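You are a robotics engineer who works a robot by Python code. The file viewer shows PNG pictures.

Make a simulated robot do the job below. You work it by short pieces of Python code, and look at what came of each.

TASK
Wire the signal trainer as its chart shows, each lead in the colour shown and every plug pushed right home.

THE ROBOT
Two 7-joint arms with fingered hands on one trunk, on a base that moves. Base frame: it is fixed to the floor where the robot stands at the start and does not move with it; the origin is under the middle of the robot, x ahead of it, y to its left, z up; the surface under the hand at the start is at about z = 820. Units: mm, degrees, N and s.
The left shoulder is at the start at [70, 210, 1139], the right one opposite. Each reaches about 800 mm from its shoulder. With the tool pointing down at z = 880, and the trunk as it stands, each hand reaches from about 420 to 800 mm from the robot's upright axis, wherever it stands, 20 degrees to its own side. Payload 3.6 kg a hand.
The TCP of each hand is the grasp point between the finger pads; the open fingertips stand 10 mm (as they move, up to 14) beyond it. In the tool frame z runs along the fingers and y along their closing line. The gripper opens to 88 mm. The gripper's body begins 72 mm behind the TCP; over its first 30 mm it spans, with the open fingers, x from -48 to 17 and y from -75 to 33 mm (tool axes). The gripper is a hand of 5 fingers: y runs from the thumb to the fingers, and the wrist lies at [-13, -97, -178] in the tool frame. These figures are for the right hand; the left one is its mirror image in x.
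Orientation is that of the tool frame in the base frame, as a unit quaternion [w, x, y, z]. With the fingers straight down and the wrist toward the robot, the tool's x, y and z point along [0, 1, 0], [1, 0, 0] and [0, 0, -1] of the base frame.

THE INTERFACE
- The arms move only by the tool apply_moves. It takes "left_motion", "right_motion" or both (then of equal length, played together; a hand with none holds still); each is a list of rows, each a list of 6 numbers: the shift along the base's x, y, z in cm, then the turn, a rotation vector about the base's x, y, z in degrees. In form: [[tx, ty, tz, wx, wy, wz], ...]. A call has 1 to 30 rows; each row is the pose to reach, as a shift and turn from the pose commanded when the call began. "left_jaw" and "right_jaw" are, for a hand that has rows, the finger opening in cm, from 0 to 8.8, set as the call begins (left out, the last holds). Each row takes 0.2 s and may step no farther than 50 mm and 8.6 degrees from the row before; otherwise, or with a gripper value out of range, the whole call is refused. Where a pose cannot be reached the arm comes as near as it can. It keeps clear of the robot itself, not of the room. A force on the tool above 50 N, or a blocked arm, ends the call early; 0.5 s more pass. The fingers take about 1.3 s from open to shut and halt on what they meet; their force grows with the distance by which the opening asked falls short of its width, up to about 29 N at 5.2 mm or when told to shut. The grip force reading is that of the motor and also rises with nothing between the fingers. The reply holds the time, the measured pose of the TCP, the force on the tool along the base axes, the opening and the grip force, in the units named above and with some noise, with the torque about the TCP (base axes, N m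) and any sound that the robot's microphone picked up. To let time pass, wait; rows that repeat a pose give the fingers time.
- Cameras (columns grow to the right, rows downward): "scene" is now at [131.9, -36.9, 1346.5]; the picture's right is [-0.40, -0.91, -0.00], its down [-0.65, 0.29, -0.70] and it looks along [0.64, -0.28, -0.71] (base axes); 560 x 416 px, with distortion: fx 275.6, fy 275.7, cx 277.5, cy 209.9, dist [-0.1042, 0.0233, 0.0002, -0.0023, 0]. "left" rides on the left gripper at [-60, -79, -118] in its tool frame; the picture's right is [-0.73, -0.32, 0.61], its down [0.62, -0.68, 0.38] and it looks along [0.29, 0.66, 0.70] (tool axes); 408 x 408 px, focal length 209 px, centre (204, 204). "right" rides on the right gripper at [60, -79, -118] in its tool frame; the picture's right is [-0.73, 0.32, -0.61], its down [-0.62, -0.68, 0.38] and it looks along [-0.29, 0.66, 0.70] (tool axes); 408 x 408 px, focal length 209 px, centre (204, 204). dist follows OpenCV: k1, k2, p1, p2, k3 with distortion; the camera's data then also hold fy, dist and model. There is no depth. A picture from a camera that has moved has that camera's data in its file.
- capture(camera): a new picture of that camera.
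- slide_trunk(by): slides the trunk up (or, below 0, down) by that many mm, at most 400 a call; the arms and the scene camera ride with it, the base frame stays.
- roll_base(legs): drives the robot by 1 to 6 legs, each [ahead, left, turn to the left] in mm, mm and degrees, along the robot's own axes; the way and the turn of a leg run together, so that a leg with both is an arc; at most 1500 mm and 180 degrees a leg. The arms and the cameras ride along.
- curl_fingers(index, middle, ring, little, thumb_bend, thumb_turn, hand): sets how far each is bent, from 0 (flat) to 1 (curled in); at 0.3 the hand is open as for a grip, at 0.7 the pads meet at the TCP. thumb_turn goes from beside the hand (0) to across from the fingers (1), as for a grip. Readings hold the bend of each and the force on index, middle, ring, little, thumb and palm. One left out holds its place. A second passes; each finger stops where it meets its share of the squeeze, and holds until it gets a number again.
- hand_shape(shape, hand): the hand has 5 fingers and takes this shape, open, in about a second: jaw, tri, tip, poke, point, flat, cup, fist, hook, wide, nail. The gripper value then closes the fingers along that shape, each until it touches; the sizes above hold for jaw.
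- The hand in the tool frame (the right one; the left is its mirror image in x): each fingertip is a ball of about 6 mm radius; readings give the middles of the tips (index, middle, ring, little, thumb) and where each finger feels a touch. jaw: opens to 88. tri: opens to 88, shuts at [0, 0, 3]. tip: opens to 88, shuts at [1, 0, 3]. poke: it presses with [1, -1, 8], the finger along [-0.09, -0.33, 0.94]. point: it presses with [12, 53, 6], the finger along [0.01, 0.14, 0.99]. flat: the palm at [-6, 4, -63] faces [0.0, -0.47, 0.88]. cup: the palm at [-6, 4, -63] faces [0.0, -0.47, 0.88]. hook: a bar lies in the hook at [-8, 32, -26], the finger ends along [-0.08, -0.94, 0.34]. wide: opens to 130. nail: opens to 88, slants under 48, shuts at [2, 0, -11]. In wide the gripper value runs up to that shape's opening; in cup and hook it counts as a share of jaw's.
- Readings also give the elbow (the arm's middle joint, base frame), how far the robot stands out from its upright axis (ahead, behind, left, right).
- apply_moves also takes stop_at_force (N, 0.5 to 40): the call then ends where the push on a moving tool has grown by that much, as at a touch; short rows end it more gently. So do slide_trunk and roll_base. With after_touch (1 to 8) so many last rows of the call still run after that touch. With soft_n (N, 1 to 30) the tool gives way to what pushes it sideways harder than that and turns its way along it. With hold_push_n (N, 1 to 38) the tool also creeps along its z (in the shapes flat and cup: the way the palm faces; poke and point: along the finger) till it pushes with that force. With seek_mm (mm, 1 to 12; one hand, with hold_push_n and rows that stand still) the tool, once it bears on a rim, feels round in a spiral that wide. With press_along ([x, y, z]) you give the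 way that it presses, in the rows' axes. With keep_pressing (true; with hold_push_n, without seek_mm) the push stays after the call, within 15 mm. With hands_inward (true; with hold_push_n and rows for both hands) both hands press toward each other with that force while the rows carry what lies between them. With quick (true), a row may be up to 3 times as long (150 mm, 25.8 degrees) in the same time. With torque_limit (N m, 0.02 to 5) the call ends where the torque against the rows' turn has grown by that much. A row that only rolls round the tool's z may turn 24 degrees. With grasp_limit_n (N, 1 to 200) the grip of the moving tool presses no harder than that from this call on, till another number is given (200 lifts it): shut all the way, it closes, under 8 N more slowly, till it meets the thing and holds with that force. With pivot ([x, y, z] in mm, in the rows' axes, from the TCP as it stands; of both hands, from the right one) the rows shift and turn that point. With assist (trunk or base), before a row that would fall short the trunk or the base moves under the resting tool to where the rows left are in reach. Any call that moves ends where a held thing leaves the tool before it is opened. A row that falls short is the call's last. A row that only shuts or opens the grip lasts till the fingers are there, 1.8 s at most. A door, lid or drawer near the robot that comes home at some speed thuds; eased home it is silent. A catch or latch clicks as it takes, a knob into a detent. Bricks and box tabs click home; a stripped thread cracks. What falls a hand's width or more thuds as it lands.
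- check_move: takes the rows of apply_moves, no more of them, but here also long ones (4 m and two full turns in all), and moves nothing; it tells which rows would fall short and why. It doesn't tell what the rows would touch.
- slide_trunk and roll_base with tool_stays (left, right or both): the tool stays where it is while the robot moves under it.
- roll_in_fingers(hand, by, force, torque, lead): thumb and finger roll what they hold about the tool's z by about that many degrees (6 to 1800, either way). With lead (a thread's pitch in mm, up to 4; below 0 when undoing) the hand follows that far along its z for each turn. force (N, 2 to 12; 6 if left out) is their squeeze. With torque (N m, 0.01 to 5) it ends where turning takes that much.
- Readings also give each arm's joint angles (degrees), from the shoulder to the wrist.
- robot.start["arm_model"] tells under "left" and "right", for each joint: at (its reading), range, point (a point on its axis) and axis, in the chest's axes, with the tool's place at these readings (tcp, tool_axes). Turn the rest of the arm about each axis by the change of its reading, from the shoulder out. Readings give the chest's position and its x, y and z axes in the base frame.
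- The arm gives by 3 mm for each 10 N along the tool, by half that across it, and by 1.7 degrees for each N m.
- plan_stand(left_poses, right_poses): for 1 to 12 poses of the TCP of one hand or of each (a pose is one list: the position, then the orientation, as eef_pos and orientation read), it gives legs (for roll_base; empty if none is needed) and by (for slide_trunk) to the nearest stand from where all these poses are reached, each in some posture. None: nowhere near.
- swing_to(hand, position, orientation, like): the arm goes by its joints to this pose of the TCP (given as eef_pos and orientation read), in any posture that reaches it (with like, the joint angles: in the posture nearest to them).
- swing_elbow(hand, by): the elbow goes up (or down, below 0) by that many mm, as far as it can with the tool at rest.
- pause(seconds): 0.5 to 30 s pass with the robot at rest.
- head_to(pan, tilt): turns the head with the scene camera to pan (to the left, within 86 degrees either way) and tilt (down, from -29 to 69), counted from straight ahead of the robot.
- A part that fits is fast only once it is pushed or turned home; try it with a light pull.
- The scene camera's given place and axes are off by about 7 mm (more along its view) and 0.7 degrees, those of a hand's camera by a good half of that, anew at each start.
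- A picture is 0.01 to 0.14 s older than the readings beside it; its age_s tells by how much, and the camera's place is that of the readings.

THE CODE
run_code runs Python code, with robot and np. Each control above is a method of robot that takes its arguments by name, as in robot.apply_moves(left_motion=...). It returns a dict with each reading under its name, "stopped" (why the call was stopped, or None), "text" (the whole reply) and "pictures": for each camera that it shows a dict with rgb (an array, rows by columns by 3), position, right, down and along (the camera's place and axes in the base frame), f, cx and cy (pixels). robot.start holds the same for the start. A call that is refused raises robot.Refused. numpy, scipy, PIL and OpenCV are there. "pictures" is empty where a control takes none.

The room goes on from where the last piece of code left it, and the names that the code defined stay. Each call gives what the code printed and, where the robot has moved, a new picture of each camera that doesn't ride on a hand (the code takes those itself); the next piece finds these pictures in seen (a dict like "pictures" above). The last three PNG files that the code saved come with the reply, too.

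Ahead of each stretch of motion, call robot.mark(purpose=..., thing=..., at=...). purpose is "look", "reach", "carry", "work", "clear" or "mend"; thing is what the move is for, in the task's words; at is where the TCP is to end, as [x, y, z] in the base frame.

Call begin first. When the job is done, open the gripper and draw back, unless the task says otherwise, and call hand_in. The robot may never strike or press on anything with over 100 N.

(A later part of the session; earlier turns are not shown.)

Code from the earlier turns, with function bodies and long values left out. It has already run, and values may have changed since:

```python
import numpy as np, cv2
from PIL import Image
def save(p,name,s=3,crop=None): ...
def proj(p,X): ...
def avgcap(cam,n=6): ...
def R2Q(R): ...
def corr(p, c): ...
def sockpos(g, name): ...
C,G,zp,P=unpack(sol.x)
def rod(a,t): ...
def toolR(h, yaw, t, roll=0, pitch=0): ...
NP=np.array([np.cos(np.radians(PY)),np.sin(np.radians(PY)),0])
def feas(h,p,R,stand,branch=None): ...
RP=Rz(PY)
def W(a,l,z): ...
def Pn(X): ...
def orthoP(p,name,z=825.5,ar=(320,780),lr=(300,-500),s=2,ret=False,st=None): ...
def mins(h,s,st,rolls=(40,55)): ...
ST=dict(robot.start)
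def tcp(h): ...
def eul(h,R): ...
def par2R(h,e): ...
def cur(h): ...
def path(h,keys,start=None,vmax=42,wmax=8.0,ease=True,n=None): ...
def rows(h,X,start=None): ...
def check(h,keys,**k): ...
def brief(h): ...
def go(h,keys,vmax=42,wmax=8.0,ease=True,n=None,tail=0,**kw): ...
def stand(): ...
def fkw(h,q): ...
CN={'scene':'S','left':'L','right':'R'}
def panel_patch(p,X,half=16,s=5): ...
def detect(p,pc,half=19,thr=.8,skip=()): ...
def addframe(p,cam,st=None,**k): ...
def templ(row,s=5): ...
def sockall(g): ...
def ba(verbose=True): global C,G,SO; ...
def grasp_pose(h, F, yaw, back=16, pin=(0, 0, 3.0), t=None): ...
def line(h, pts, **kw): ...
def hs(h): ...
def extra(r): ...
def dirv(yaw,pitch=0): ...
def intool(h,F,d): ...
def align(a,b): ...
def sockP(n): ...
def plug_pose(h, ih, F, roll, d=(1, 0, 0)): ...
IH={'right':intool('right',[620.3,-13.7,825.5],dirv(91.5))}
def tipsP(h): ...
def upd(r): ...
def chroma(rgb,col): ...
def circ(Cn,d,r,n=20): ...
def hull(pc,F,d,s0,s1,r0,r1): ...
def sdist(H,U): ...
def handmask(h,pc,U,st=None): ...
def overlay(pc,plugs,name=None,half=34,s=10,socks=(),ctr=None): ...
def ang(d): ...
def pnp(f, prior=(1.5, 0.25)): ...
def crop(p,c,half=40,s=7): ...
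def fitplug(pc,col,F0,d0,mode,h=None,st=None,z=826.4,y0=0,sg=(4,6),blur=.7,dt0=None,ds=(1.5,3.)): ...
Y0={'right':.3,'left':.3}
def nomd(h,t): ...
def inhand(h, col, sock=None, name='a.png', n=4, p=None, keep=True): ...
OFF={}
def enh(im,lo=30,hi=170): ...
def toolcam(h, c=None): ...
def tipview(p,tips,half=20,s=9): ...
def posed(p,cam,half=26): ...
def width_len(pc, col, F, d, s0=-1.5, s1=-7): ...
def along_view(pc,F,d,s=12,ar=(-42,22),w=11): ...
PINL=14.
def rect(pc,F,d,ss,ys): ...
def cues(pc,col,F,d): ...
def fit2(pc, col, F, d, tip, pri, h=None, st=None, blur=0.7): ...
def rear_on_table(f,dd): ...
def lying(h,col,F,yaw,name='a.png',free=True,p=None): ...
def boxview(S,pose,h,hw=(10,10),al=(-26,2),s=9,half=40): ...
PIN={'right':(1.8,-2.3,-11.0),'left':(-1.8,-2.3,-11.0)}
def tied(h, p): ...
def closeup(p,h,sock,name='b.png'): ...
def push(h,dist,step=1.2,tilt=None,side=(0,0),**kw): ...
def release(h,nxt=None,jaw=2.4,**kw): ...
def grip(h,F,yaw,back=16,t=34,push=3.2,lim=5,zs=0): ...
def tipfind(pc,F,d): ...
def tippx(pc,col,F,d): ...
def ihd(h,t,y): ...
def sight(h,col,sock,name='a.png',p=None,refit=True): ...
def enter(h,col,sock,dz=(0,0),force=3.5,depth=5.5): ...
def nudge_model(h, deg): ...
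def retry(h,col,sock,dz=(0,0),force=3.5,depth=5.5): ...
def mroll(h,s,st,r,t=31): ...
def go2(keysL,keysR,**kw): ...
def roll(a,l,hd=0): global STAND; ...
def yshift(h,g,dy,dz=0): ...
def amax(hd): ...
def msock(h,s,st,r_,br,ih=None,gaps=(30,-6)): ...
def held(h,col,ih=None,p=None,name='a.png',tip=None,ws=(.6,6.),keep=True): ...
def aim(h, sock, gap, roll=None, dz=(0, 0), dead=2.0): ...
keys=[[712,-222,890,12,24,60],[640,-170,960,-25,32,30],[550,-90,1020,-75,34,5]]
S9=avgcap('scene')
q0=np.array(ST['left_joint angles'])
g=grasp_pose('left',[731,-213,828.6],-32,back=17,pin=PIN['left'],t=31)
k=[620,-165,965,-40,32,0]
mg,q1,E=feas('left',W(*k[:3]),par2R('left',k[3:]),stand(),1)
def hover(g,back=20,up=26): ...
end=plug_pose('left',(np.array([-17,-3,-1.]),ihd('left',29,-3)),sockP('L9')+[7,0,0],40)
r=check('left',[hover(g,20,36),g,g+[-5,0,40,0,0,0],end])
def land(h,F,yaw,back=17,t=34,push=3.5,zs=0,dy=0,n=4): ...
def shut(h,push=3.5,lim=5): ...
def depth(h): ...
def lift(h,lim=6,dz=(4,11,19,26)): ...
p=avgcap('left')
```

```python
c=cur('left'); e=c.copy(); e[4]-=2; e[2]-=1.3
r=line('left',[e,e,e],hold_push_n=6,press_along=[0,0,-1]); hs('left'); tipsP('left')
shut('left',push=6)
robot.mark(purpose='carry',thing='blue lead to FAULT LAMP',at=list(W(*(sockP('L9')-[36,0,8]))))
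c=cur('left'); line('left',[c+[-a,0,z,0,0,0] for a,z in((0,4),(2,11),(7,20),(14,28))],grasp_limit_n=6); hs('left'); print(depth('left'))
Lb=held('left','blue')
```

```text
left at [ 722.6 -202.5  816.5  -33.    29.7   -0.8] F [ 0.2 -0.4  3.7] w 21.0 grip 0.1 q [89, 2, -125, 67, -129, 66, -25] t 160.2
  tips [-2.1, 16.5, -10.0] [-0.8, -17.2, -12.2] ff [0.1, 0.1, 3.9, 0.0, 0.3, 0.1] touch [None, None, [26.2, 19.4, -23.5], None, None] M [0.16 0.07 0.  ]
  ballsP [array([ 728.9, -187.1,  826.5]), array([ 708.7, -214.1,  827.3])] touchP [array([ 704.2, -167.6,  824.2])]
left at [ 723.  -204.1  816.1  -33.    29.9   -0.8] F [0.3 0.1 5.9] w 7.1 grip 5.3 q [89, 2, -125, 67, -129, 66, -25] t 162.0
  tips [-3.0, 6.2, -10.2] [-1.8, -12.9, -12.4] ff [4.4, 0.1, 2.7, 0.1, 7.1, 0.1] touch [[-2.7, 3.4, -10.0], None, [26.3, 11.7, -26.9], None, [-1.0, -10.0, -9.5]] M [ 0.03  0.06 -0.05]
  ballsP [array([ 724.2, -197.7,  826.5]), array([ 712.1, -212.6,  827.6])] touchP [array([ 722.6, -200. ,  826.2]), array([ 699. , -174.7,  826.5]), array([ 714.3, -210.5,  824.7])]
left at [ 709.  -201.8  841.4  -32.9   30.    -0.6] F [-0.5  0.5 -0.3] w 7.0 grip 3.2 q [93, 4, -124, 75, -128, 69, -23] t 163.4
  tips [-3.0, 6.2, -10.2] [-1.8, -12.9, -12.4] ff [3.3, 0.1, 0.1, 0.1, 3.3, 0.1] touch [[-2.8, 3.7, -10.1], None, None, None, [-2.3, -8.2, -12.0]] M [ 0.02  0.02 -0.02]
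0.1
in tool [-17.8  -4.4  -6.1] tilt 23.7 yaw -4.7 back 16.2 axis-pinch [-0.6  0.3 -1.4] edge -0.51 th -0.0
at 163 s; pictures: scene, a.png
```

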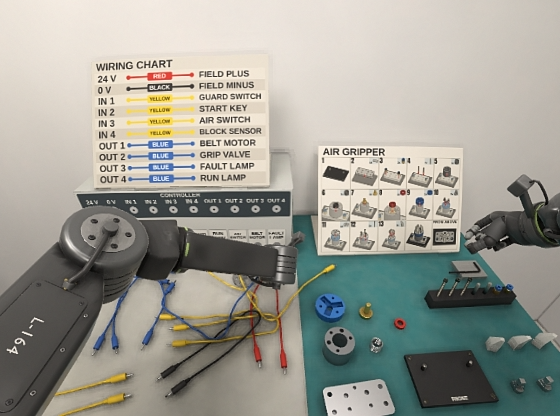

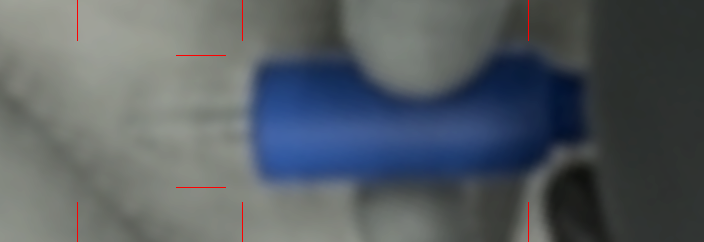

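```python
def avgf(cam,n=16):
    ps=[robot.capture(camera=cam)['pictures'][cam] for i in range(n)]; q=dict(ps[-1]); q['rgbf']=np.mean([x['rgb'].astype(np.float32) for x in ps],0); q['rgb']=q['rgbf'].round().astype(np.uint8); return q
Lb=avgf('left',12)
def sil(h,col,p,ih,ds=(3,3)):
    pc=corr(tied(h,p),C[CN[h]]); pp,R=tcp(h)
    F,d,q,e=fitplug(pc,col,pp+R@ih[0],R@ih[1],'hand',h,y0=Y0[h],dt0=ih[1],ds=ds); IH[h]=intool(h,Pn(F),Pn(d)); return pc,F,d
def showih(h):
    ft,dt=IH[h]; T=np.array(ST[h+'_fingertips']); pm=(T[0]+T[4])/2; q_=ft+((pm-ft)@dt)*dt; v=ft-toolcam(h)['position']
    print('in tool',ft.round(1),'tilt %.1f yaw %.1f'%(np.degrees(np.arctan2(dt[2],abs(dt[0]))),np.degrees(np.arcsin(dt[1]))),'back %.1f'%((ft-pm)@dt),'axis-pinch',(q_-pm).round(1),'th %.1f'%np.degrees(np.arcsin(v@dt/np.linalg.norm(v))))
def ruler(pc,F,d,name='a.png',s=16):
    ss=np.arange(19,-33,-1/s); ys=np.arange(-9,9,1/s); I=rect(pc,F,d,ss,ys); g=I@[.3,.59,.11]; bg=np.median(g[:,:int(16*s)]); sd=max(4,np.std(g[int(6*s):int(12*s),:int(17*s)]))
    top=np.clip(I*min(2.2,170/bg),0,255); bot=np.repeat(np.clip(128+(g-bg)/sd*38,0,255)[...,None],3,2)[int(4*s):int(14*s)]
    im=np.vstack([top,bot]).astype(np.uint8).copy()
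    for x in list(range(10,18))+[0,-26]:
        u=int((19-x)*s); cv2.line(im,(u,int(18*s)-10),(u,int(18*s)+(22 if x in(14,0,-26) else 10)),(255,0,0),1); cv2.putText(im,str(x),(u-7,int(18*s)-14),0,.33,(255,0,0),1)
    for sg in(-1,1):
        v=F-pc['position']; th=np.arcsin(v@d/np.linalg.norm(v)); yy=np.linspace(-6,6,25); xx=np.sqrt(36-yy**2)*abs(np.tan(th))
        for y_,x_ in zip(yy[::2],xx[::2]): cv2.circle(im,(int((19-x_)*s),int((y_+9)*s)),1,(0,255,0),-1)
    Image.fromarray(im).save(name)
pc,F,d=sil('left','blue',Lb,(np.array([-16,-3.3,-3.]),ihd('left',30,0))); showih('left'); ruler(pc,F,d); print(cues(pc,'blue',F,d))
```

```text
in tool [-15.6  -3.   -4.9] tilt 30.1 yaw 0.3 back 14.6 axis-pinch [-0.5  0.3 -0.9] th 7.4
{'th': np.float64(7.4), 'tip': np.float64(13.5), 'e0': np.float32(0.87), 'e3': np.float32(0.49), 'e5': np.float32(0.22), 'mmpx': np.float64(0.67)}
at 163 s; pictures: a.png
```

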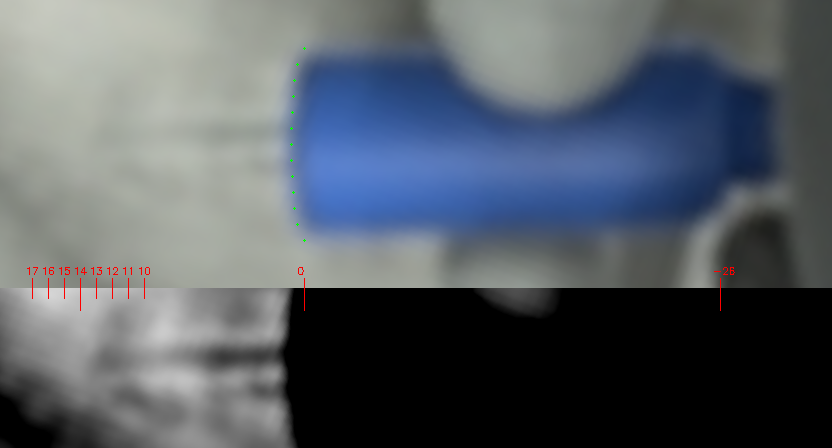

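```python
nudge_model('left',3); showih('left')
pre=plug_pose('left',IH['left'],sockP('L9')-[23,0,0],38); print(pre)
keys=[[705,-215,860,-15,31,20],pre]
r=check('left',keys+[pre+[30,0,0,0,0,0]])
if 'every row' in r['text']:
    r=go('left',keys,vmax=14,wmax=7); hs('left'); print(depth('left'))
    Lp=avgf('left',8); sight('left','blue','L9',p=Lp); pp,R=tcp('left'); ruler(corr(tied('left',Lp),C['L']),pp+R@IH['left'][0],R@IH['left'][1],'b.png'); showih('left')
```

```text
in tool [-15.2  -2.6  -4.3] tilt 32.7 yaw 1.9 back 14.6 axis-pinch [-0.5  0.3 -0.9] th 10.3
[ 720.26 -231.91  862.86   -2.39   34.15   38.  ]
9 rows: every row is in reach
left fingertips at the last pose, as now bent (base frame): [[661.0, -414.0, 866.0], [636.0, -399.0, 892.0], [621.0, -397.0, 890.0], [610.0, -396.0, 890.0], [654.0, -428.0, 880.0]]
left at [ 721.2 -233.9  863.1   -2.5   34.2   37.9] F [0.8 0.9 0.2] w 7.5 grip 3.0 q [88, 8, -106, 68, -113, 64, -2] t 165.6
  tips [-3.0, 6.2, -10.2] [-1.8, -12.9, -12.4] ff [3.1, 0.1, 0.1, 0.0, 3.2, 0.1] touch [[-3.0, 3.0, -10.2], None, None, None, [-2.0, -8.2, -11.6]] M [-0.01  0.02 -0.05]
0.3
moved in hand [ 0.6 -0.   0.7] 2.9 deg sockets ['L8', 'L9'] off [ 0.8 -0.1 -0.5] dir [-1.9 -2.3]
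   tip-socket [-9.1 -2.9 -0.5]  face-socket [-23.   -2.5   0.1] camera off panel 48
in tool [-14.6  -2.6  -3.6] tilt 35.6 yaw 1.9 back 14.4 axis-pinch [-0.5  0.3 -0.7] th 12.7
at 166 s; pictures: scene, a.png, b.png
```

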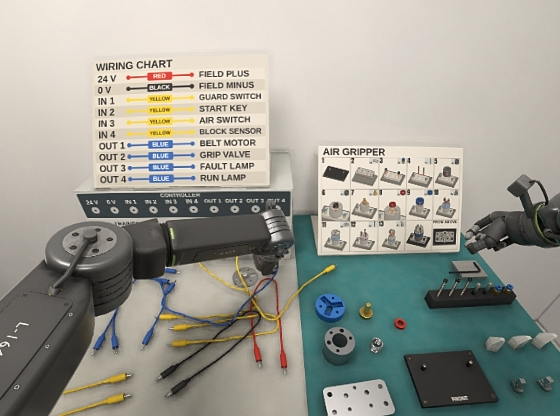

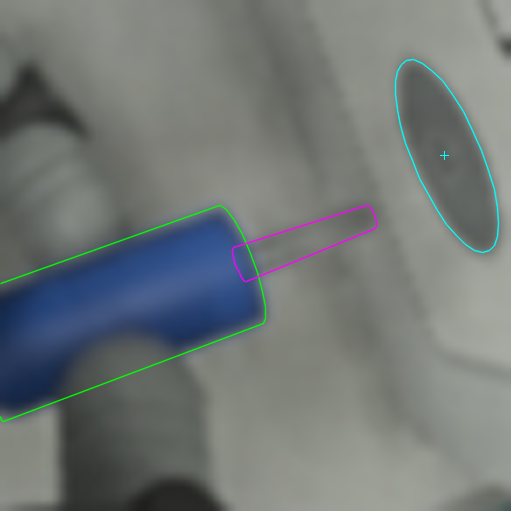

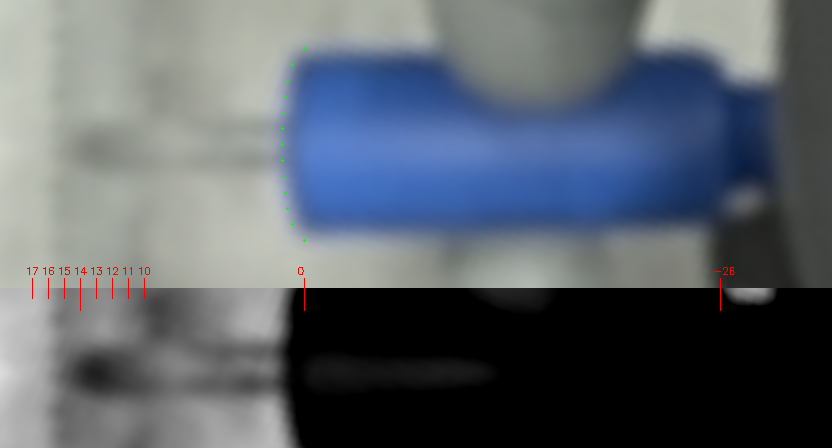

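```python
def settip(h,col,p,s,y=0):
    # s, y: the pin's end as read on the ruler picture (y down)
    pc=corr(tied(h,p),C[CN[h]]); pp,R=tcp(h); F,d=pp+R@IH[h][0],R@IH[h][1]; v=F-pc['position']; n=np.cross(d,v); n/=np.linalg.norm(n)
    tp_=proj(pc,F+s*d+y*n)[0]; e0=proj(pc,[F,F+d]); u=(e0[1]-e0[0])/np.linalg.norm(e0[1]-e0[0]); w=np.array([-u[1],u[0]])
    T=np.array(ST[h+'_fingertips']); pm=(T[0]+T[4])/2; d0=d
    def pri(f,dd):
        ft,dt=R.T@(f-pp),R.T@dd; q=ft+((pm-ft)@dt)*dt
        return [(q[1]-pm[1]-Y0[h])/.05,(proj(pc,f+PINL*dd)[0]-tp_)@w/.15]+list(np.degrees(dd-d0)/6)
    F,d,e=fit2(pc,col,F,d,tp_,pri,h=h); IH[h]=intool(h,Pn(F),Pn(d)); showih(h)
settip('left','blue',Lp,14.3,.3); sight('left','blue','L9',p=Lp,refit=False,name=None)
p=enter('left','blue','L9'); closeup(p,'left','L9'); print(depth('left'))
```

```text
in tool [-14.8  -2.6  -3.8] tilt 33.8 yaw 1.6 back 14.5 axis-pinch [-0.4  0.3 -0.6] th 11.1
sockets ['L8', 'L9'] off [ 0.8 -0.1 -0.5] dir [-1.  -0.7]
   tip-socket [-9.  -2.6  0.2]  face-socket [-23.   -2.3   0.4] camera off panel 48
left at [ 733.9 -232.4  863.3   -2.4   34.3   37.9] F [-2.6  1.2 -0.3] w 6.9 grip 3.4 q [87, 7, -106, 63, -112, 64, -6] t 168.1
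  tips [-3.6, 6.7, -11.5] [-0.4, -12.3, -12.0] ff [2.9, 0.0, 0.0, 0.0, 2.4, 0.0] touch [[-2.6, 2.5, -11.2], None, None, None, [-3.5, -8.0, -10.8]] M [-0.04 -0.01  0.  ]
moved in hand [1.9 0.5 0. ] 0.5 deg sockets ['L8', 'L9'] off [ 0.8 -1.1 -1.8] dir [-1.2 -1.1]
   tip-socket [ 2.2 -0.3  0.4]  face-socket [-11.8   0.    0.7] camera off panel 36
0.1
at 168 s; pictures: scene, a.png, b.png
```

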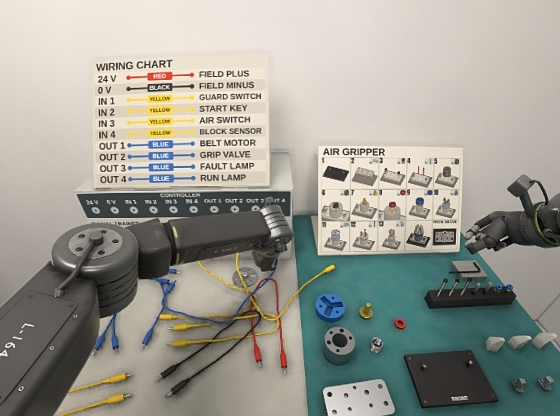

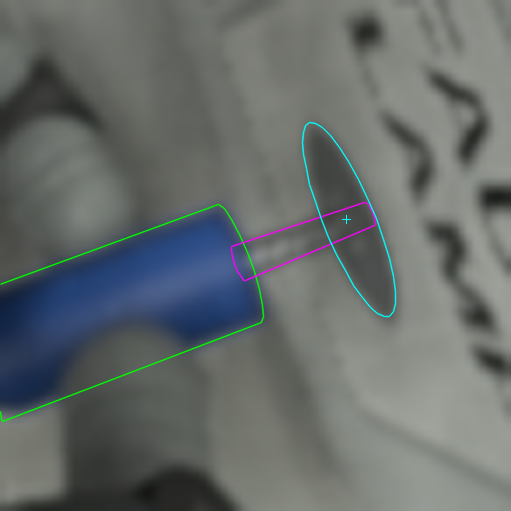

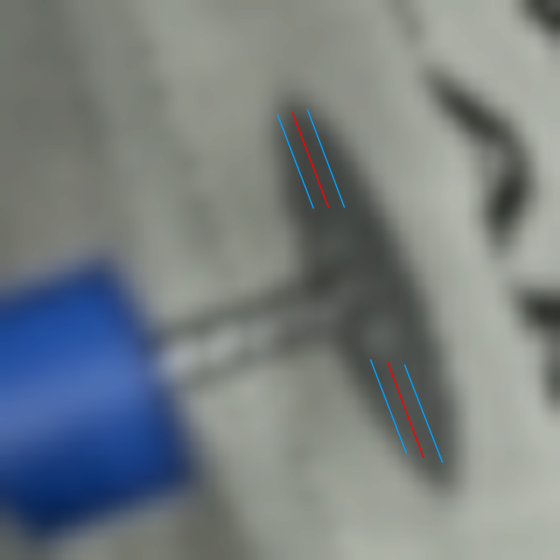

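```python
import inspect
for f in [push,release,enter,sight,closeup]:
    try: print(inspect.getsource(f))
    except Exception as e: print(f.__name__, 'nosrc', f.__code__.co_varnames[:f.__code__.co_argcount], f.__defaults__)
print(cur('left'), hs('left'))
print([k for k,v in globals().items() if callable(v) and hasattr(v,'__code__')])
```

```text
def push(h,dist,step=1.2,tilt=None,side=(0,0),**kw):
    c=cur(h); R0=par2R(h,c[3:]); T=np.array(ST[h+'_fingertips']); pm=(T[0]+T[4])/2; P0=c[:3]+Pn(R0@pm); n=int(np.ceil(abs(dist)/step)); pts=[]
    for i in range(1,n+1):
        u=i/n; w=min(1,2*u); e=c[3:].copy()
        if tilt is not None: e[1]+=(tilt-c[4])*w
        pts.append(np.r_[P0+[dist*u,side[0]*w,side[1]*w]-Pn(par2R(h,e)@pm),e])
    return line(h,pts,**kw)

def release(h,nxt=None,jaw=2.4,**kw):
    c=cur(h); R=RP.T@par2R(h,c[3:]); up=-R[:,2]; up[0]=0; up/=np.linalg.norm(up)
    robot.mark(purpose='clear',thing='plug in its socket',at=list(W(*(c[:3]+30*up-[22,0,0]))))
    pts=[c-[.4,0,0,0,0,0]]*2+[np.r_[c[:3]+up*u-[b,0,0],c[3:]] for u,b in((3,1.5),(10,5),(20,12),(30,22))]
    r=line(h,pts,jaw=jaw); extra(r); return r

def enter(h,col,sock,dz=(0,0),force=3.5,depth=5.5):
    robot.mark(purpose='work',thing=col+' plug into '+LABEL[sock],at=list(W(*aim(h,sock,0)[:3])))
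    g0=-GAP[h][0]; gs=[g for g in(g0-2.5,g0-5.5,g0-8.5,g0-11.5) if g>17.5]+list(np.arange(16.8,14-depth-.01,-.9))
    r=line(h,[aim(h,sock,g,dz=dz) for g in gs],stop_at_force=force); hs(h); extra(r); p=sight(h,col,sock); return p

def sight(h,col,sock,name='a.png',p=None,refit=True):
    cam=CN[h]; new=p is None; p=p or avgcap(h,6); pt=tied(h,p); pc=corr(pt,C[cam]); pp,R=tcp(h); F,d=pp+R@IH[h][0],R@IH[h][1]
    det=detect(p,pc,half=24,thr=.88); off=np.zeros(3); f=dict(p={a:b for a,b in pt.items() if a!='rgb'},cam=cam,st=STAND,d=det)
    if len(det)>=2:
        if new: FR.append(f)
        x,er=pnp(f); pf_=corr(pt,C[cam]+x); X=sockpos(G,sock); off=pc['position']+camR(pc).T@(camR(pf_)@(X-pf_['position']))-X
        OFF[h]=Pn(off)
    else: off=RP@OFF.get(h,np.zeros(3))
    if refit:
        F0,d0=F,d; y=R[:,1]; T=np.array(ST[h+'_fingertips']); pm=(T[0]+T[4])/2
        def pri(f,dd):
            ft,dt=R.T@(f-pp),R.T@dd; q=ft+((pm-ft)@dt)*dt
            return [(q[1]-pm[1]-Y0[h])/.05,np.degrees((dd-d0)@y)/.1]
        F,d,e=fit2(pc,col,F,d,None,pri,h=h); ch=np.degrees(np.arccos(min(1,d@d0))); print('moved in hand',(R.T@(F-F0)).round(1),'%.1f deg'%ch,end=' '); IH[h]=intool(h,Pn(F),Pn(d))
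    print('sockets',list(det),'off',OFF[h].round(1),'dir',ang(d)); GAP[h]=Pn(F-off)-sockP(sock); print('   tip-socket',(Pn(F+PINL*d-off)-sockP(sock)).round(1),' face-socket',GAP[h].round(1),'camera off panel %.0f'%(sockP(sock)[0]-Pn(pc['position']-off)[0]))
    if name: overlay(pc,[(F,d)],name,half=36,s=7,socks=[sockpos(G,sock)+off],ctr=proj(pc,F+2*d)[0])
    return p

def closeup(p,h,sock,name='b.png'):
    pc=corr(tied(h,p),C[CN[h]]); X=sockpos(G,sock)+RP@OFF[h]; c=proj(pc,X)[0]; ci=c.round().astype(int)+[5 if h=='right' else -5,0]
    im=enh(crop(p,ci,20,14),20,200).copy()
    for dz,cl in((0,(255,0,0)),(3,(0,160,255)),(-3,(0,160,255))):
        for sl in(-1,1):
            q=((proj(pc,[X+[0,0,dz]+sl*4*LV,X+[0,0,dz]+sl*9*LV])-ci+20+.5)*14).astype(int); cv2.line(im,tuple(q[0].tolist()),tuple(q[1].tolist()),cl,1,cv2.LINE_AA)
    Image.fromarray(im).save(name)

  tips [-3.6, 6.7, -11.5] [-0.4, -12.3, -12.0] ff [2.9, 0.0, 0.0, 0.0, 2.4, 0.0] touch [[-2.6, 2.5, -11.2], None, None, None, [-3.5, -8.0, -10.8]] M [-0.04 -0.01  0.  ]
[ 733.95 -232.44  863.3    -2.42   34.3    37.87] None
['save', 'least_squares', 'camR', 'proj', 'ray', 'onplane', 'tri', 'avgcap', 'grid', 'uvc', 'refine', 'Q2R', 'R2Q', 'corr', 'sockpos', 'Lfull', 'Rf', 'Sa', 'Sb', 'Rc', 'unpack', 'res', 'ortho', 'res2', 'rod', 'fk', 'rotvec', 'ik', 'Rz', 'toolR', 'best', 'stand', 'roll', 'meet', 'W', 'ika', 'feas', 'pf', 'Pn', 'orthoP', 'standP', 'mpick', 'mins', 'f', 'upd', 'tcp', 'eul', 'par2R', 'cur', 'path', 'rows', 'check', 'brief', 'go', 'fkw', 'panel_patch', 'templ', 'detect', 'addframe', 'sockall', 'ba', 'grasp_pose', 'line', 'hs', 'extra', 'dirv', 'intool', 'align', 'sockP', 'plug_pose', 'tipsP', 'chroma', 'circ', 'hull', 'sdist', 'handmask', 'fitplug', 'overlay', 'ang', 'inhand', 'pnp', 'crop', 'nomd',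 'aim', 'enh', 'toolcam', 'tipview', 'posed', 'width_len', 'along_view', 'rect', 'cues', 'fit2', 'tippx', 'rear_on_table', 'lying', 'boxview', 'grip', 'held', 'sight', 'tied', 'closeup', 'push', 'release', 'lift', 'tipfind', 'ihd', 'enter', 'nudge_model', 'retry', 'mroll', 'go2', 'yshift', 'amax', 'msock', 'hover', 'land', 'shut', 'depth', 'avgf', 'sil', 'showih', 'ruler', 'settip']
at 168 s; pictures: none, as the robot has not moved
```

```python
robot.mark(purpose='work',thing='blue plug home into FAULT LAMP',at=list(W(*(cur('left')[:3]+[13,0,0]))))
r=push('left',17.5,step=1.3,stop_at_force=19,grasp_limit_n=26); hs('left'); extra(r)
p=sight('left','blue','L9'); closeup(p,'left','L9')
```

```text
STOPPED: stopped in row 14 (left hand): the force on the tool changed by as much as was asked; the commanded pose now lies on the row's line, as far along as the tool got
left at [ 743.6 -230.1  863.2   -2.2   34.1   37.8] F [-8.8  1.8 -0.1] w 4.1 grip 26.3 q [86, 5, -105, 58, -111, 63, -8] t 171.6
  tips [-3.5, 6.0, -11.4] [2.1, -10.0, -13.7] ff [24.8, 0.0, 0.0, 0.0, 25.4, 0.1] touch [[-4.5, 2.3, -9.7], None, None, None, [2.4, -8.1, -12.1]] M [-0.01 -0.01  0.08]
  > stopped in row 14 (left hand): the force on the tool changed by as much as was asked; the commanded pose now lies on the row's line, as far along as the tool got
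moved in hand [ 4.9  0.7 -2.9] 3.6 deg sockets ['L6'] off [ 0.8 -1.1 -1.8] dir [-3.3 -4.1]
   tip-socket [ 6.2  2.1 -1.1]  face-socket [-7.8  2.9 -0.1] camera off panel 26
at 172 s; pictures: scene, a.png, b.png
```

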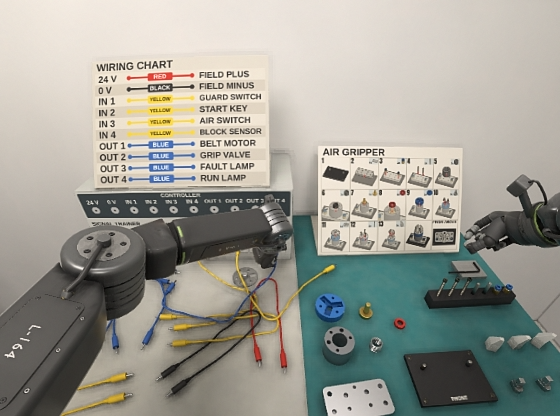

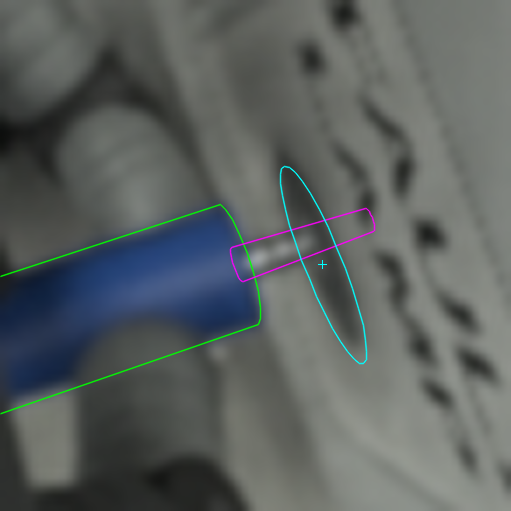

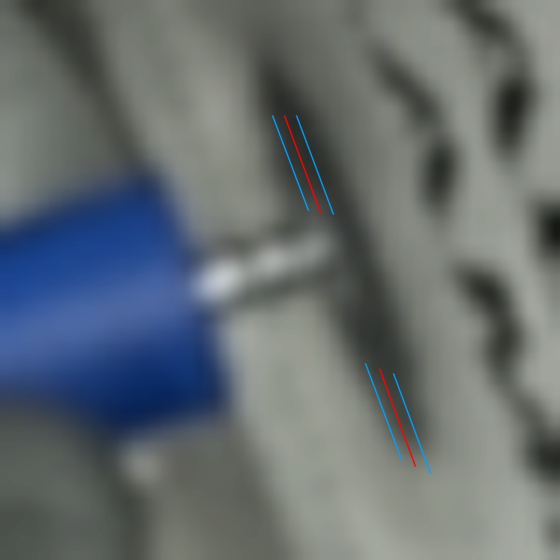

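```python
print(r['text'])
Image.fromarray(np.clip(p['rgb'],0,255).astype(np.uint8)).resize((1020,1020),Image.BICUBIC).save('a.png')
```

```text
time: 171.6
left_eef_pos: [654.4, -421.4, 863.2]
left_orientation: [0.226, 0.046, 0.908, -0.349]
left_contact_force: [-8.0, 4.1, -0.1]
left_moment: [-0.01, -0.01, 0.08]
left_width: 4.1
left_finger_force: 26.3
left_shape: nail
left_bend: [0.75, 1.0, 1.0, 1.0, 0.5, 1.0]
left_finger forces: [24.8, 0.0, 0.0, 0.0, 25.4, 0.1]
left_fingertips: [[-3.5, 6.0, -11.4], [7.0, -2.5, -49.7], [20.8, -3.1, -55.1], [31.4, -3.6, -58.8], [2.1, -10.0, -13.7]]
left_touch: [[-4.5, 2.3, -9.7], -, -, -, [2.4, -8.1, -12.1]]
left_joint angles: [86.3, 5.1, -105.2, 58.3, -110.9, 62.9, -8.3]
left_elbow: [422.2, -125.3, 1109.4]
right_eef_pos: [387.0, -697.9, 1039.8]
right_orientation: [-0.175, 0.905, 0.297, 0.248]
right_contact_force: [-0.8, -0.4, -0.2]
right_moment: [0.0, 0.01, -0.02]
right_width: 22.9
right_finger_force: 0.0
right_shape: nail
right_bend: [0.7, 0.93, 0.95, 0.96, 0.5, 1.0]
right_finger forces: [0.0, 0.1, 0.0, 0.0, 0.0, 0.0]
right_fingertips: [[1.7, 17.9, -10.5], [-7.6, -2.6, -40.1], [-20.5, -5.4, -45.5], [-31.0, -7.2, -52.1], [1.7, -17.4, -11.2]]
right_joint angles: [126.8, 87.1, -116.3, 116.9, -100.1, 60.6, -97.7]
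right_elbow: [-29.3, -755.2, 1150.3]
left joints allow a turn about the tool's z of: [70.0, -50.0]
trunk travel left (down, up): [-671.0, 269.0]
robot x, y, heading: [3.5, -225.4, -15.5]
stands out: [686.0, 267.0, 282.0, 581.0]
chest position: [3.4, -226.9, 1134.6]
chest axes: [[0.963, -0.2696, -0.0011], [0.2696, 0.963, 0.0015], [0.0007, -0.0017, 1.0]]
head pan, tilt: [-0.1, 34.1]
stopped in row 14 (left hand): the force on the tool changed by as much as was asked; the commanded pose now lies on the row's line, as far along as the tool got
at 172 s; pictures: a.png
```

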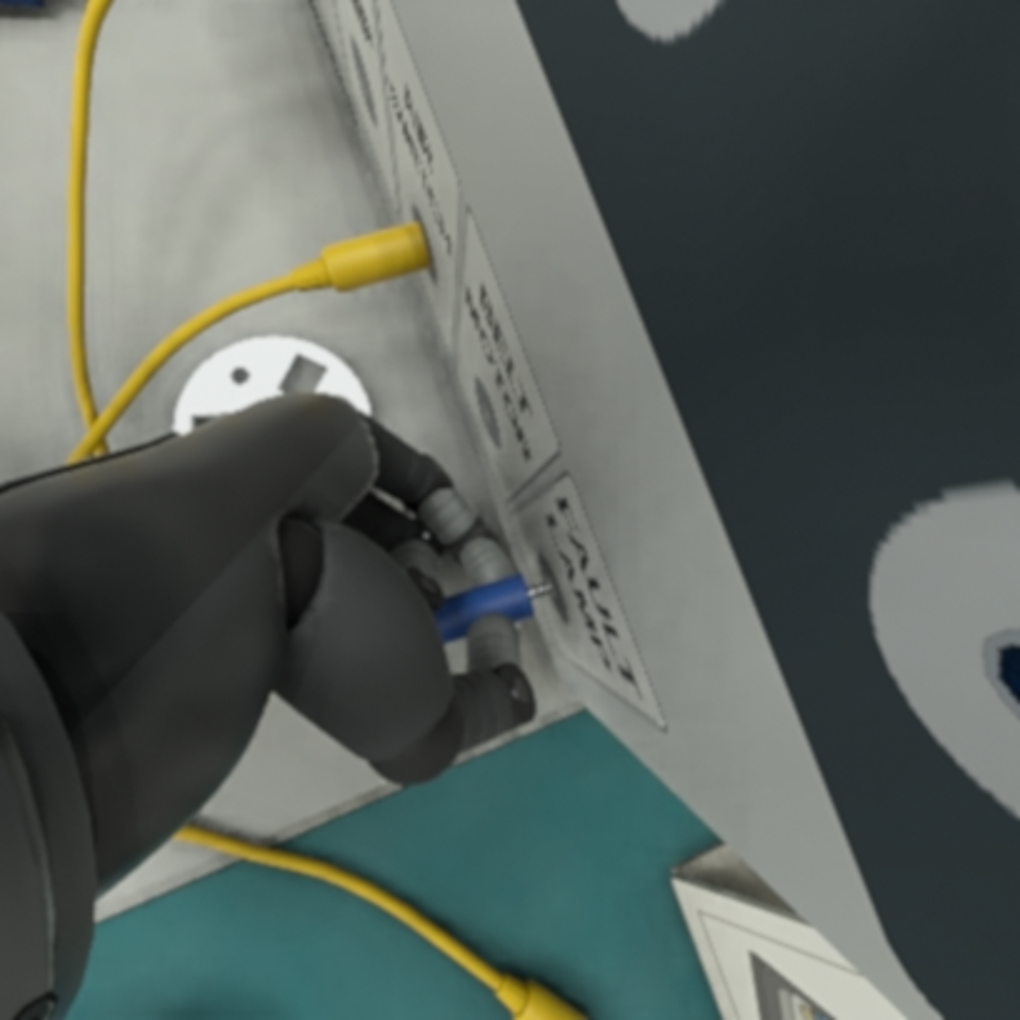

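```python
robot.mark(purpose='mend',thing='blue plug cocked in FAULT LAMP',at=list(W(*(cur('left')[:3]+[-4,-2,0]))))
r=push('left',-4,step=1.4,side=(-2.0,0),grasp_limit_n=7); hs('left'); extra(r); print(depth('left'))
p=sight('left','blue','L9'); closeup(p,'left','L9')
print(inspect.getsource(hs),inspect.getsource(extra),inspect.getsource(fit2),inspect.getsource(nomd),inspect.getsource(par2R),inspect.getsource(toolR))
```

```text
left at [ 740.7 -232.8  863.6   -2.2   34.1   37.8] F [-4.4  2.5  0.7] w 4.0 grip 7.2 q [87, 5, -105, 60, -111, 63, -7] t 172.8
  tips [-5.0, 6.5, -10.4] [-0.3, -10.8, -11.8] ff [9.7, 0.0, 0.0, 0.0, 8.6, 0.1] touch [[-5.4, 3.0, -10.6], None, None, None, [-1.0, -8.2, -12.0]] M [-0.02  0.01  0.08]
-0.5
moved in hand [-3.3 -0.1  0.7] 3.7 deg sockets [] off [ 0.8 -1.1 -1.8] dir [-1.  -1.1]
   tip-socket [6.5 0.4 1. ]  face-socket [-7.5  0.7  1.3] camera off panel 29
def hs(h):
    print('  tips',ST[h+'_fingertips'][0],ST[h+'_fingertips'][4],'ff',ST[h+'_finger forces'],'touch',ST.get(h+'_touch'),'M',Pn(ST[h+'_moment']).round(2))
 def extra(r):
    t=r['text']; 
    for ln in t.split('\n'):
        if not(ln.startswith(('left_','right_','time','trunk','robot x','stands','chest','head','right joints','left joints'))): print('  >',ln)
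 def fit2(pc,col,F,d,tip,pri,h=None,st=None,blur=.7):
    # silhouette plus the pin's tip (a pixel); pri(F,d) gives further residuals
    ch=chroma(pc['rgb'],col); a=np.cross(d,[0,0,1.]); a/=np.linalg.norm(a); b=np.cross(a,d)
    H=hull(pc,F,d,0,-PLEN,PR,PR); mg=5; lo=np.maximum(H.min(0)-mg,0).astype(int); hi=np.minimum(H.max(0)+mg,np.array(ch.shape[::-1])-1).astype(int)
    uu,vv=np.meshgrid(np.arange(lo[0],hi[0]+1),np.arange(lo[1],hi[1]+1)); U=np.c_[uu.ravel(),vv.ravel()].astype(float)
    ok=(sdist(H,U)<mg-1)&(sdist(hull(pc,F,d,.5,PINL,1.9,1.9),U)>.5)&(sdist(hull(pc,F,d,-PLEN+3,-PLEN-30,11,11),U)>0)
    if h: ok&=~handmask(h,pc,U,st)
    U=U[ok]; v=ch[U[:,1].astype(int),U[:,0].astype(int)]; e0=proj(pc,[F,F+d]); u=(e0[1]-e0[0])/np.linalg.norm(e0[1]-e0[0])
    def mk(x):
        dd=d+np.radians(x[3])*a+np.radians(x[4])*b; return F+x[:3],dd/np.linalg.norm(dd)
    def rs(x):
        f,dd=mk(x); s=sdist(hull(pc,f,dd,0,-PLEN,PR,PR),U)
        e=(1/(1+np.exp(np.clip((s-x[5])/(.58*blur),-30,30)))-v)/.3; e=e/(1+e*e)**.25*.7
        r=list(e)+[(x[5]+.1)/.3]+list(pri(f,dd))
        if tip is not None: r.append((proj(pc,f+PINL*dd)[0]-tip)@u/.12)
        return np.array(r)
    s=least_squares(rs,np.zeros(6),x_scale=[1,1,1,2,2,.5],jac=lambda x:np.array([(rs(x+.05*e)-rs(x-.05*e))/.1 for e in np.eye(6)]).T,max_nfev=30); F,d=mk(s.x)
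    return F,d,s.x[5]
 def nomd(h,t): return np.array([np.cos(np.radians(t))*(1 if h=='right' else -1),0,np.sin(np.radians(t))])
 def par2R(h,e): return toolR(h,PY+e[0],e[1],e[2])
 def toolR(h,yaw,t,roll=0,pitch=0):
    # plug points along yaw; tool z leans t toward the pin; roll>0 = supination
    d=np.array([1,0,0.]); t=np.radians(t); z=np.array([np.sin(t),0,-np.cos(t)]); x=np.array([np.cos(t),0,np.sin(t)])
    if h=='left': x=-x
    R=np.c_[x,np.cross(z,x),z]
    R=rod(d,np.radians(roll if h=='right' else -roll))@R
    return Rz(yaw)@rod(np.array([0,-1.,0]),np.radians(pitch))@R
at 173 s; pictures: scene, a.png, b.png
```

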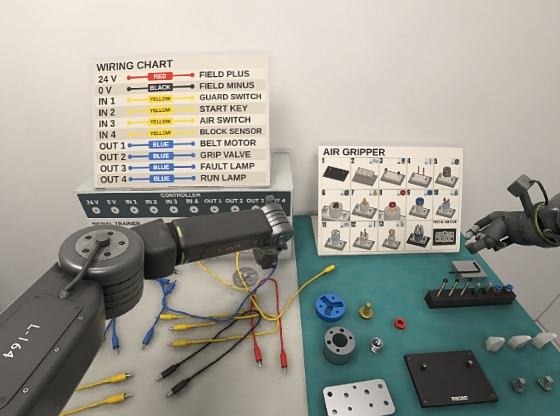

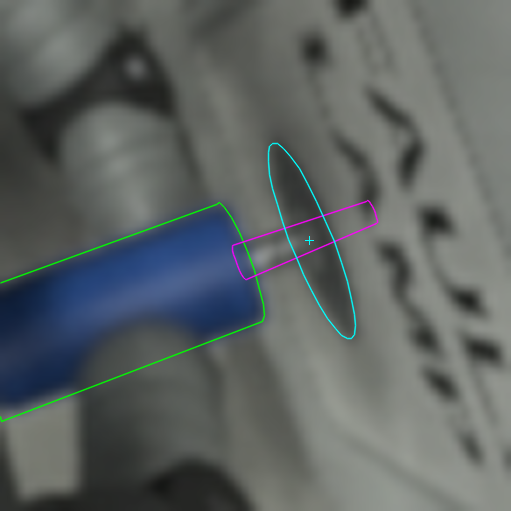

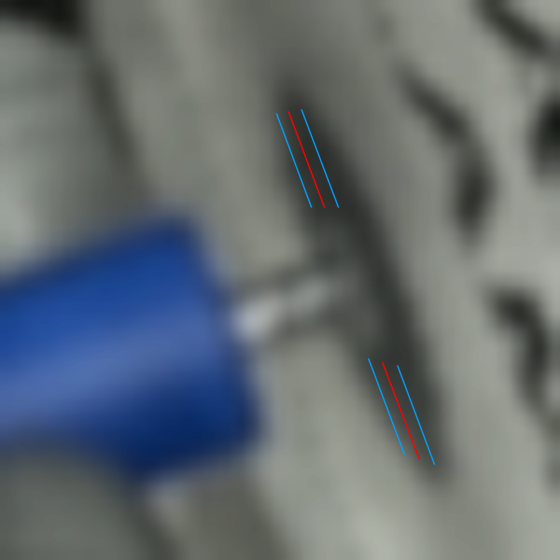

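```python
h='left'
def pinchP(h):
    c=cur(h); T=np.array(ST[h+'_fingertips']); return c[:3]+Pn(par2R(h,c[3:])@((T[0]+T[4])/2))
def touchP(h):
    c=cur(h); t=ST[h+'_touch']; return c[:3]+Pn(par2R(h,c[3:])@((np.array(t[0])+np.array(t[4]))/2))
def skewR(h,tilt,roll,skew,yaw=0):
    R=par2R(h,[yaw,tilt,roll]); d=RP@dirv(yaw); u=np.cross(d,R[:,1]); u*=np.sign(u[2])
    return rod(u,np.radians(skew*(1 if h=='left' else -1)))@R
print(pinchP(h),touchP(h),sockP('L9')+OFF[h])
R=skewR(h,39,38,8); pm=np.array([-2,-2,-11.5]); tgt=np.array([731.0,-227.2,871.8])
g=np.r_[tgt-Pn(R@pm),eul(h,R)]; print(g.round(1))
cam=Pn(R@np.array([-60,-79,-118.]))+g[:3]; print('camera off panel at home',754.4-cam[0]-13)
check(h,[g,g+[14,0,0,0,0,0]]); print(feas(h,W(*(g[:3]+[13,0,0])),R,stand(),1) if False else '')
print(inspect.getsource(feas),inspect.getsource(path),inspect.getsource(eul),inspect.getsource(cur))
```

```text
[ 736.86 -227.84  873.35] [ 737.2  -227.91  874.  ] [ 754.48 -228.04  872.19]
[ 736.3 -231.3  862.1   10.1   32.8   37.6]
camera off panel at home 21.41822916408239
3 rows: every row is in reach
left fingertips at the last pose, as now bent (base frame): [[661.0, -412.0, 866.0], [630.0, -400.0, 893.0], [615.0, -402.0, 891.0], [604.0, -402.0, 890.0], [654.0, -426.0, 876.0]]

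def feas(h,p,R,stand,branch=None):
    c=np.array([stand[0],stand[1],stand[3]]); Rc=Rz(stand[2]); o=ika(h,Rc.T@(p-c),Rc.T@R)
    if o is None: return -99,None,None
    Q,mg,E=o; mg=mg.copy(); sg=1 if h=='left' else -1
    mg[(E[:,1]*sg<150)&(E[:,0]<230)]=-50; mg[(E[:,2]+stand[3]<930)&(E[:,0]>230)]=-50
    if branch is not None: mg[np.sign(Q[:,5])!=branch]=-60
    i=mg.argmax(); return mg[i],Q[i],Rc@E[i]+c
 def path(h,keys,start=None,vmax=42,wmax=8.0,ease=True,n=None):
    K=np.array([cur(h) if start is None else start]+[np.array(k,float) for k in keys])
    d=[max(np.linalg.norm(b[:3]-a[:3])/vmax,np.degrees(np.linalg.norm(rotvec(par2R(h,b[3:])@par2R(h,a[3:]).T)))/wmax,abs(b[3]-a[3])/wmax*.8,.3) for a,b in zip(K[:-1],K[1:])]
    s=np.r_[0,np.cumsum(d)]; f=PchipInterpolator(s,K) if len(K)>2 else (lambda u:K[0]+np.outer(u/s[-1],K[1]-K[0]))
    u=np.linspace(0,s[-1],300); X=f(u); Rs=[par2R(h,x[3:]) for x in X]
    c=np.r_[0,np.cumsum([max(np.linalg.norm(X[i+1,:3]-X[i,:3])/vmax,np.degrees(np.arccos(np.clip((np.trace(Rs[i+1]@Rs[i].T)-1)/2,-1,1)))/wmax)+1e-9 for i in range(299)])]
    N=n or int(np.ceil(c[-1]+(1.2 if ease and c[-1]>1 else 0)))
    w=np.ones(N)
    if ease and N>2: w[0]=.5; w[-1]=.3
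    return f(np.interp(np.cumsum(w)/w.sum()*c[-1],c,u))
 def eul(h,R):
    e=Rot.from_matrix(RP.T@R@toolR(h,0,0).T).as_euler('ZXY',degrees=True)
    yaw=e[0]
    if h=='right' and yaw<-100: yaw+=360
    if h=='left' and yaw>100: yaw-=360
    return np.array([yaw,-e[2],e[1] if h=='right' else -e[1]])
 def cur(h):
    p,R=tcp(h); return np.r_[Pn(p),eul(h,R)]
at 173 s; pictures: scene
```

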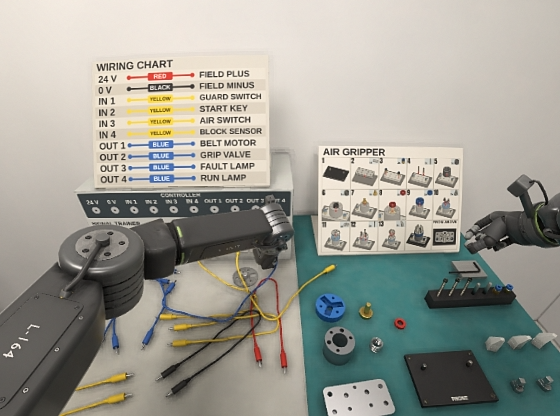

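```python
tgt=np.array([731.0,-227.6,872.4]); g=np.r_[tgt-Pn(R@pm),eul(h,R)]; c=cur(h)
robot.mark(purpose='mend',thing='regrip blue plug in FAULT LAMP',at=list(W(*g[:3])))
r=line(h,[c-[.6,0,0,0,0,0],c-[1.2,0,0,0,0,0]]+[c-[1.2,0,0,0,0,0]+(g-c+[1.2,0,0,0,0,0])*u for u in(.15,.5,.85,1)],jaw=1.5); hs(h); extra(r)
p=avgcap(h,6); pc=corr(tied(h,p),C['L']); X=sockpos(G,'L9')+RP@OFF[h]
overlay(pc,[(X-7.5*NP,NP)],'a.png',half=36,s=7,socks=[X],ctr=proj(pc,X-8*NP)[0])
```

```text
left at [ 737.1 -230.4  862.1   10.    33.    37.6] F [0.2 3.4 2. ] w 16.3 grip 0.1 q [86, 2, -105, 56, -111, 69, 3] t 176.5
  tips [-1.8, 15.1, -10.4] [-2.0, -14.6, -10.5] ff [0.1, 5.2, 0.0, 0.0, 2.4, 0.1] touch [None, [11.0, -1.1, -22.8], None, None, [-1.9, -10.2, -11.6]] M [ 0.03  0.06 -0.1 ]
at 177 s; pictures: scene, a.png
```

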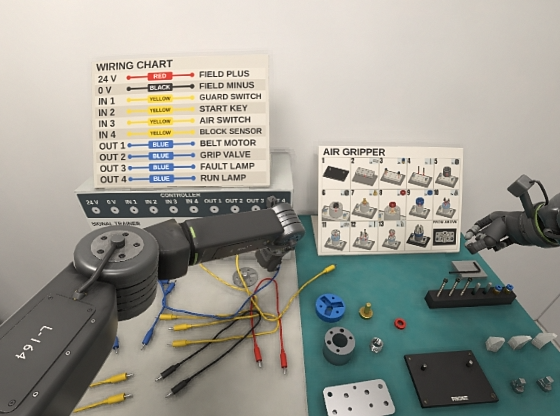

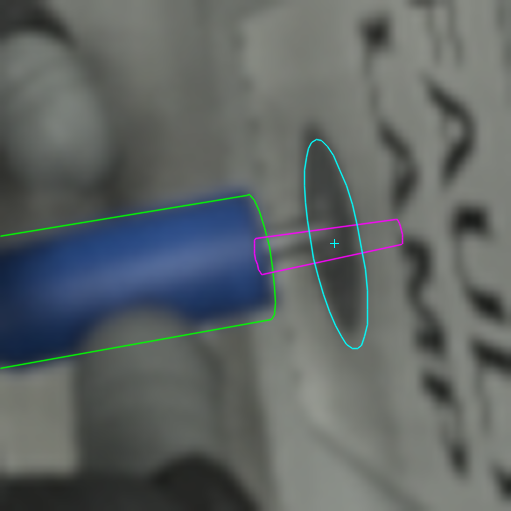

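```python
print(ST['left_fingertips'],ST['left_bend'])
r=line(h,[cur(h)]*2,jaw=0,grasp_limit_n=7); hs(h); extra(r); print(depth(h),pinchP(h).round(1))
IH[h]=intool(h,sockP('L9')+OFF[h]-[7.5,0,0],np.array([1.,0,0]))
p=sight(h,'blue','L9'); closeup(p,h,'L9')
```

```text
[[-1.8, 15.1, -10.4], [6.7, -2.7, -40.0], [20.4, -6.0, -46.6], [30.5, -6.2, -51.7], [-2.0, -14.6, -10.5]] [0.72, 0.93, 0.96, 0.97, 0.5, 1.0]
left at [ 737.9 -231.   861.9    9.9   33.1   37.8] F [0.2 0.7 2.8] w 4.6 grip 7.7 q [86, 2, -105, 56, -111, 69, 3] t 178.9
  tips [-3.1, 5.7, -10.1] [-2.2, -13.3, -12.1] ff [8.5, 0.1, 0.0, 0.0, 9.3, 0.0] touch [[-2.7, 2.5, -9.3], None, None, None, [-2.8, -10.0, -11.3]] M [ 0.02  0.01 -0.05]
0.6 [ 733.5 -228.2  872.7]
moved in hand [-1.7 -0.2 -1.1] 4.6 deg sockets ['L8'] off [ 0.8 -1.1 -1.8] dir [2.9 3.7]
   tip-socket [7.1 1.8 2.5]  face-socket [-6.9  1.1  1.6] camera off panel 33
at 179 s; pictures: scene, a.png, b.png
```

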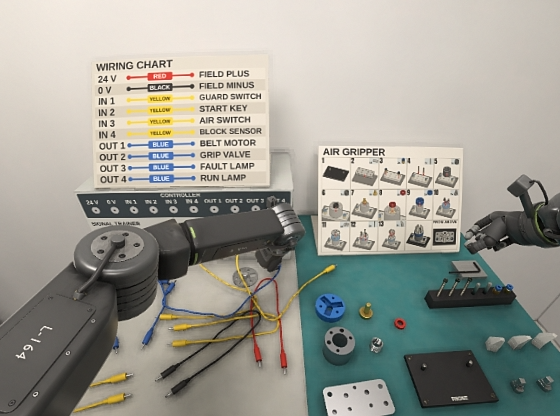

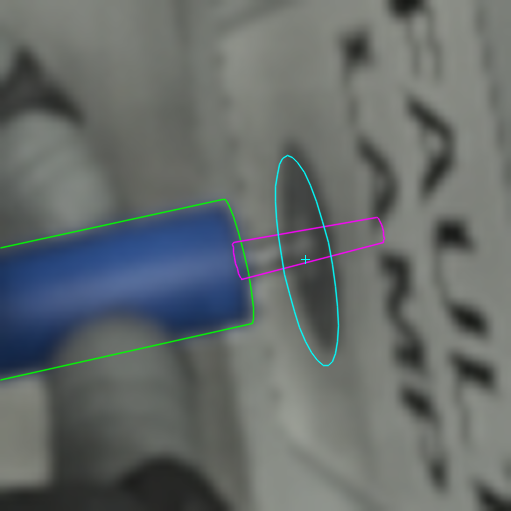

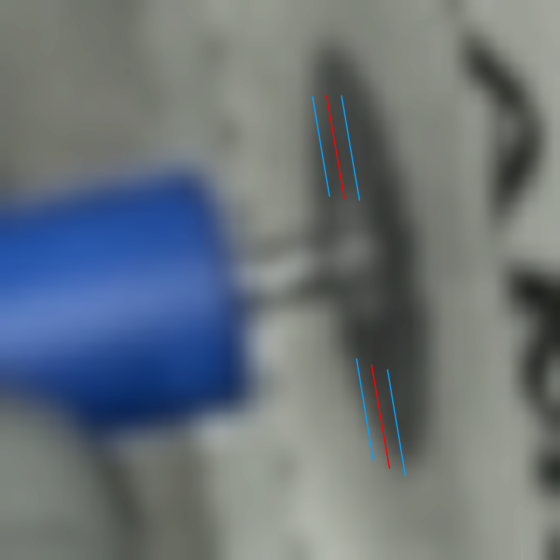

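```python
robot.mark(purpose='work',thing='blue plug home into FAULT LAMP',at=list(W(*(cur('left')[:3]+[9,0,0]))))
r=push('left',14,step=1.3,side=(0,1.2),stop_at_force=21,grasp_limit_n=27); hs('left'); extra(r); print(depth(h),pinchP(h).round(1))
p=sight('left','blue','L9'); closeup(p,'left','L9')
```

```text
left at [ 744.4 -231.7  862.6   10.1   32.9   37.8] F [-19.7   3.7   0.4] w 2.6 grip 27.2 q [86, 0, -105, 52, -110, 68, 0] t 181.8
  tips [-3.1, 5.7, -10.1] [1.8, -11.4, -12.5] ff [30.7, 0.1, 0.1, 0.0, 28.8, 0.1] touch [[-3.2, 2.8, -9.5], None, None, None, [1.0, -8.3, -12.3]] M [-0.05 -0.13  0.08]
0.1 [ 738.3 -229.   872.1]
moved in hand [ 4.3  1.5 -3.6] 0.2 deg sockets [] off [ 0.8 -1.1 -1.8] dir [2.8 3.4]
   tip-socket [7.9 1.7 2.8]  face-socket [-6.1  1.   1.9] camera off panel 26
at 182 s; pictures: scene, a.png, b.png
```

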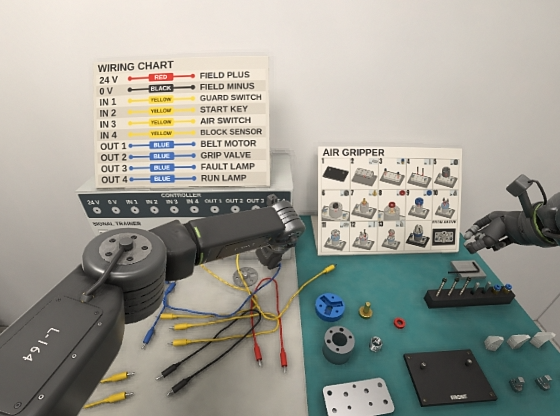

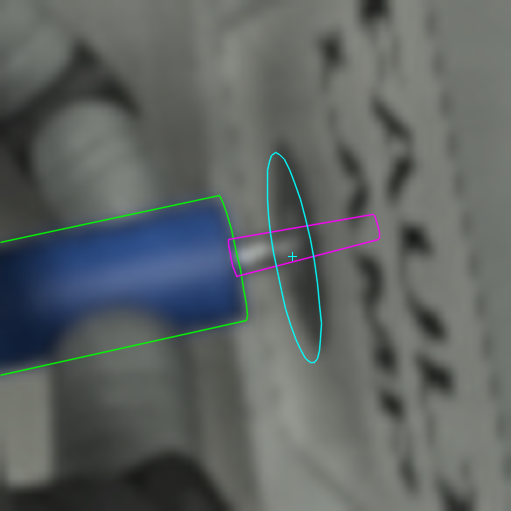

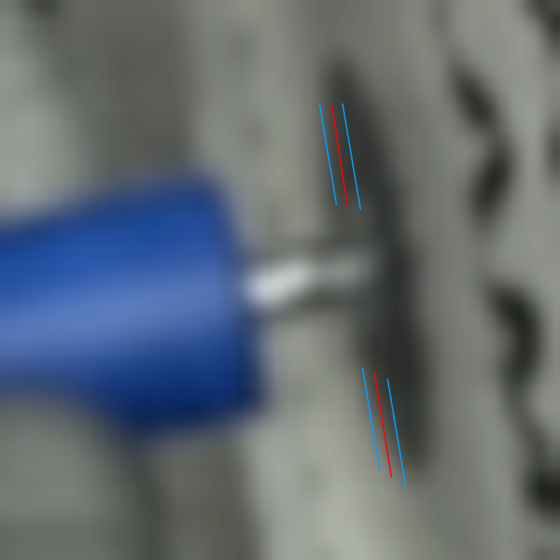

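```python
r=push('left',7.5,step=1.9,side=(1.4,0.3),stop_at_force=13,grasp_limit_n=200); hs('left'); extra(r); print(depth(h),pinchP(h).round(1))
p=sight('left','blue','L9'); closeup(p,'left','L9')
```

```text
left at [ 751.2 -231.6  863.9   10.3   32.7   37.7] F [-20.6   3.8  -0.1] w 2.9 grip 28.4 q [84, -1, -102, 48, -112, 69, -3] t 183.1
  tips [-3.0, 5.3, -11.5] [3.7, -11.4, -13.7] ff [32.3, 0.6, 0.1, 0.0, 30.4, 0.1] touch [[-2.9, 3.6, -9.8], [8.9, 1.1, -26.0], None, None, [3.7, -6.4, -13.5]] M [-0.08 -0.06  0.06]
  > heard: snap
0.8 [ 743.5 -228.9  874. ]
moved in hand [ 1.1 -0.2 -0.7] 2.2 deg sockets [] off [ 0.8 -1.1 -1.8] dir [1.5 1.4]
   tip-socket [13.5  1.1  3.7]  face-socket [-0.5  0.8  3.3] camera off panel 19
at 183 s; pictures: scene, a.png, b.png
```

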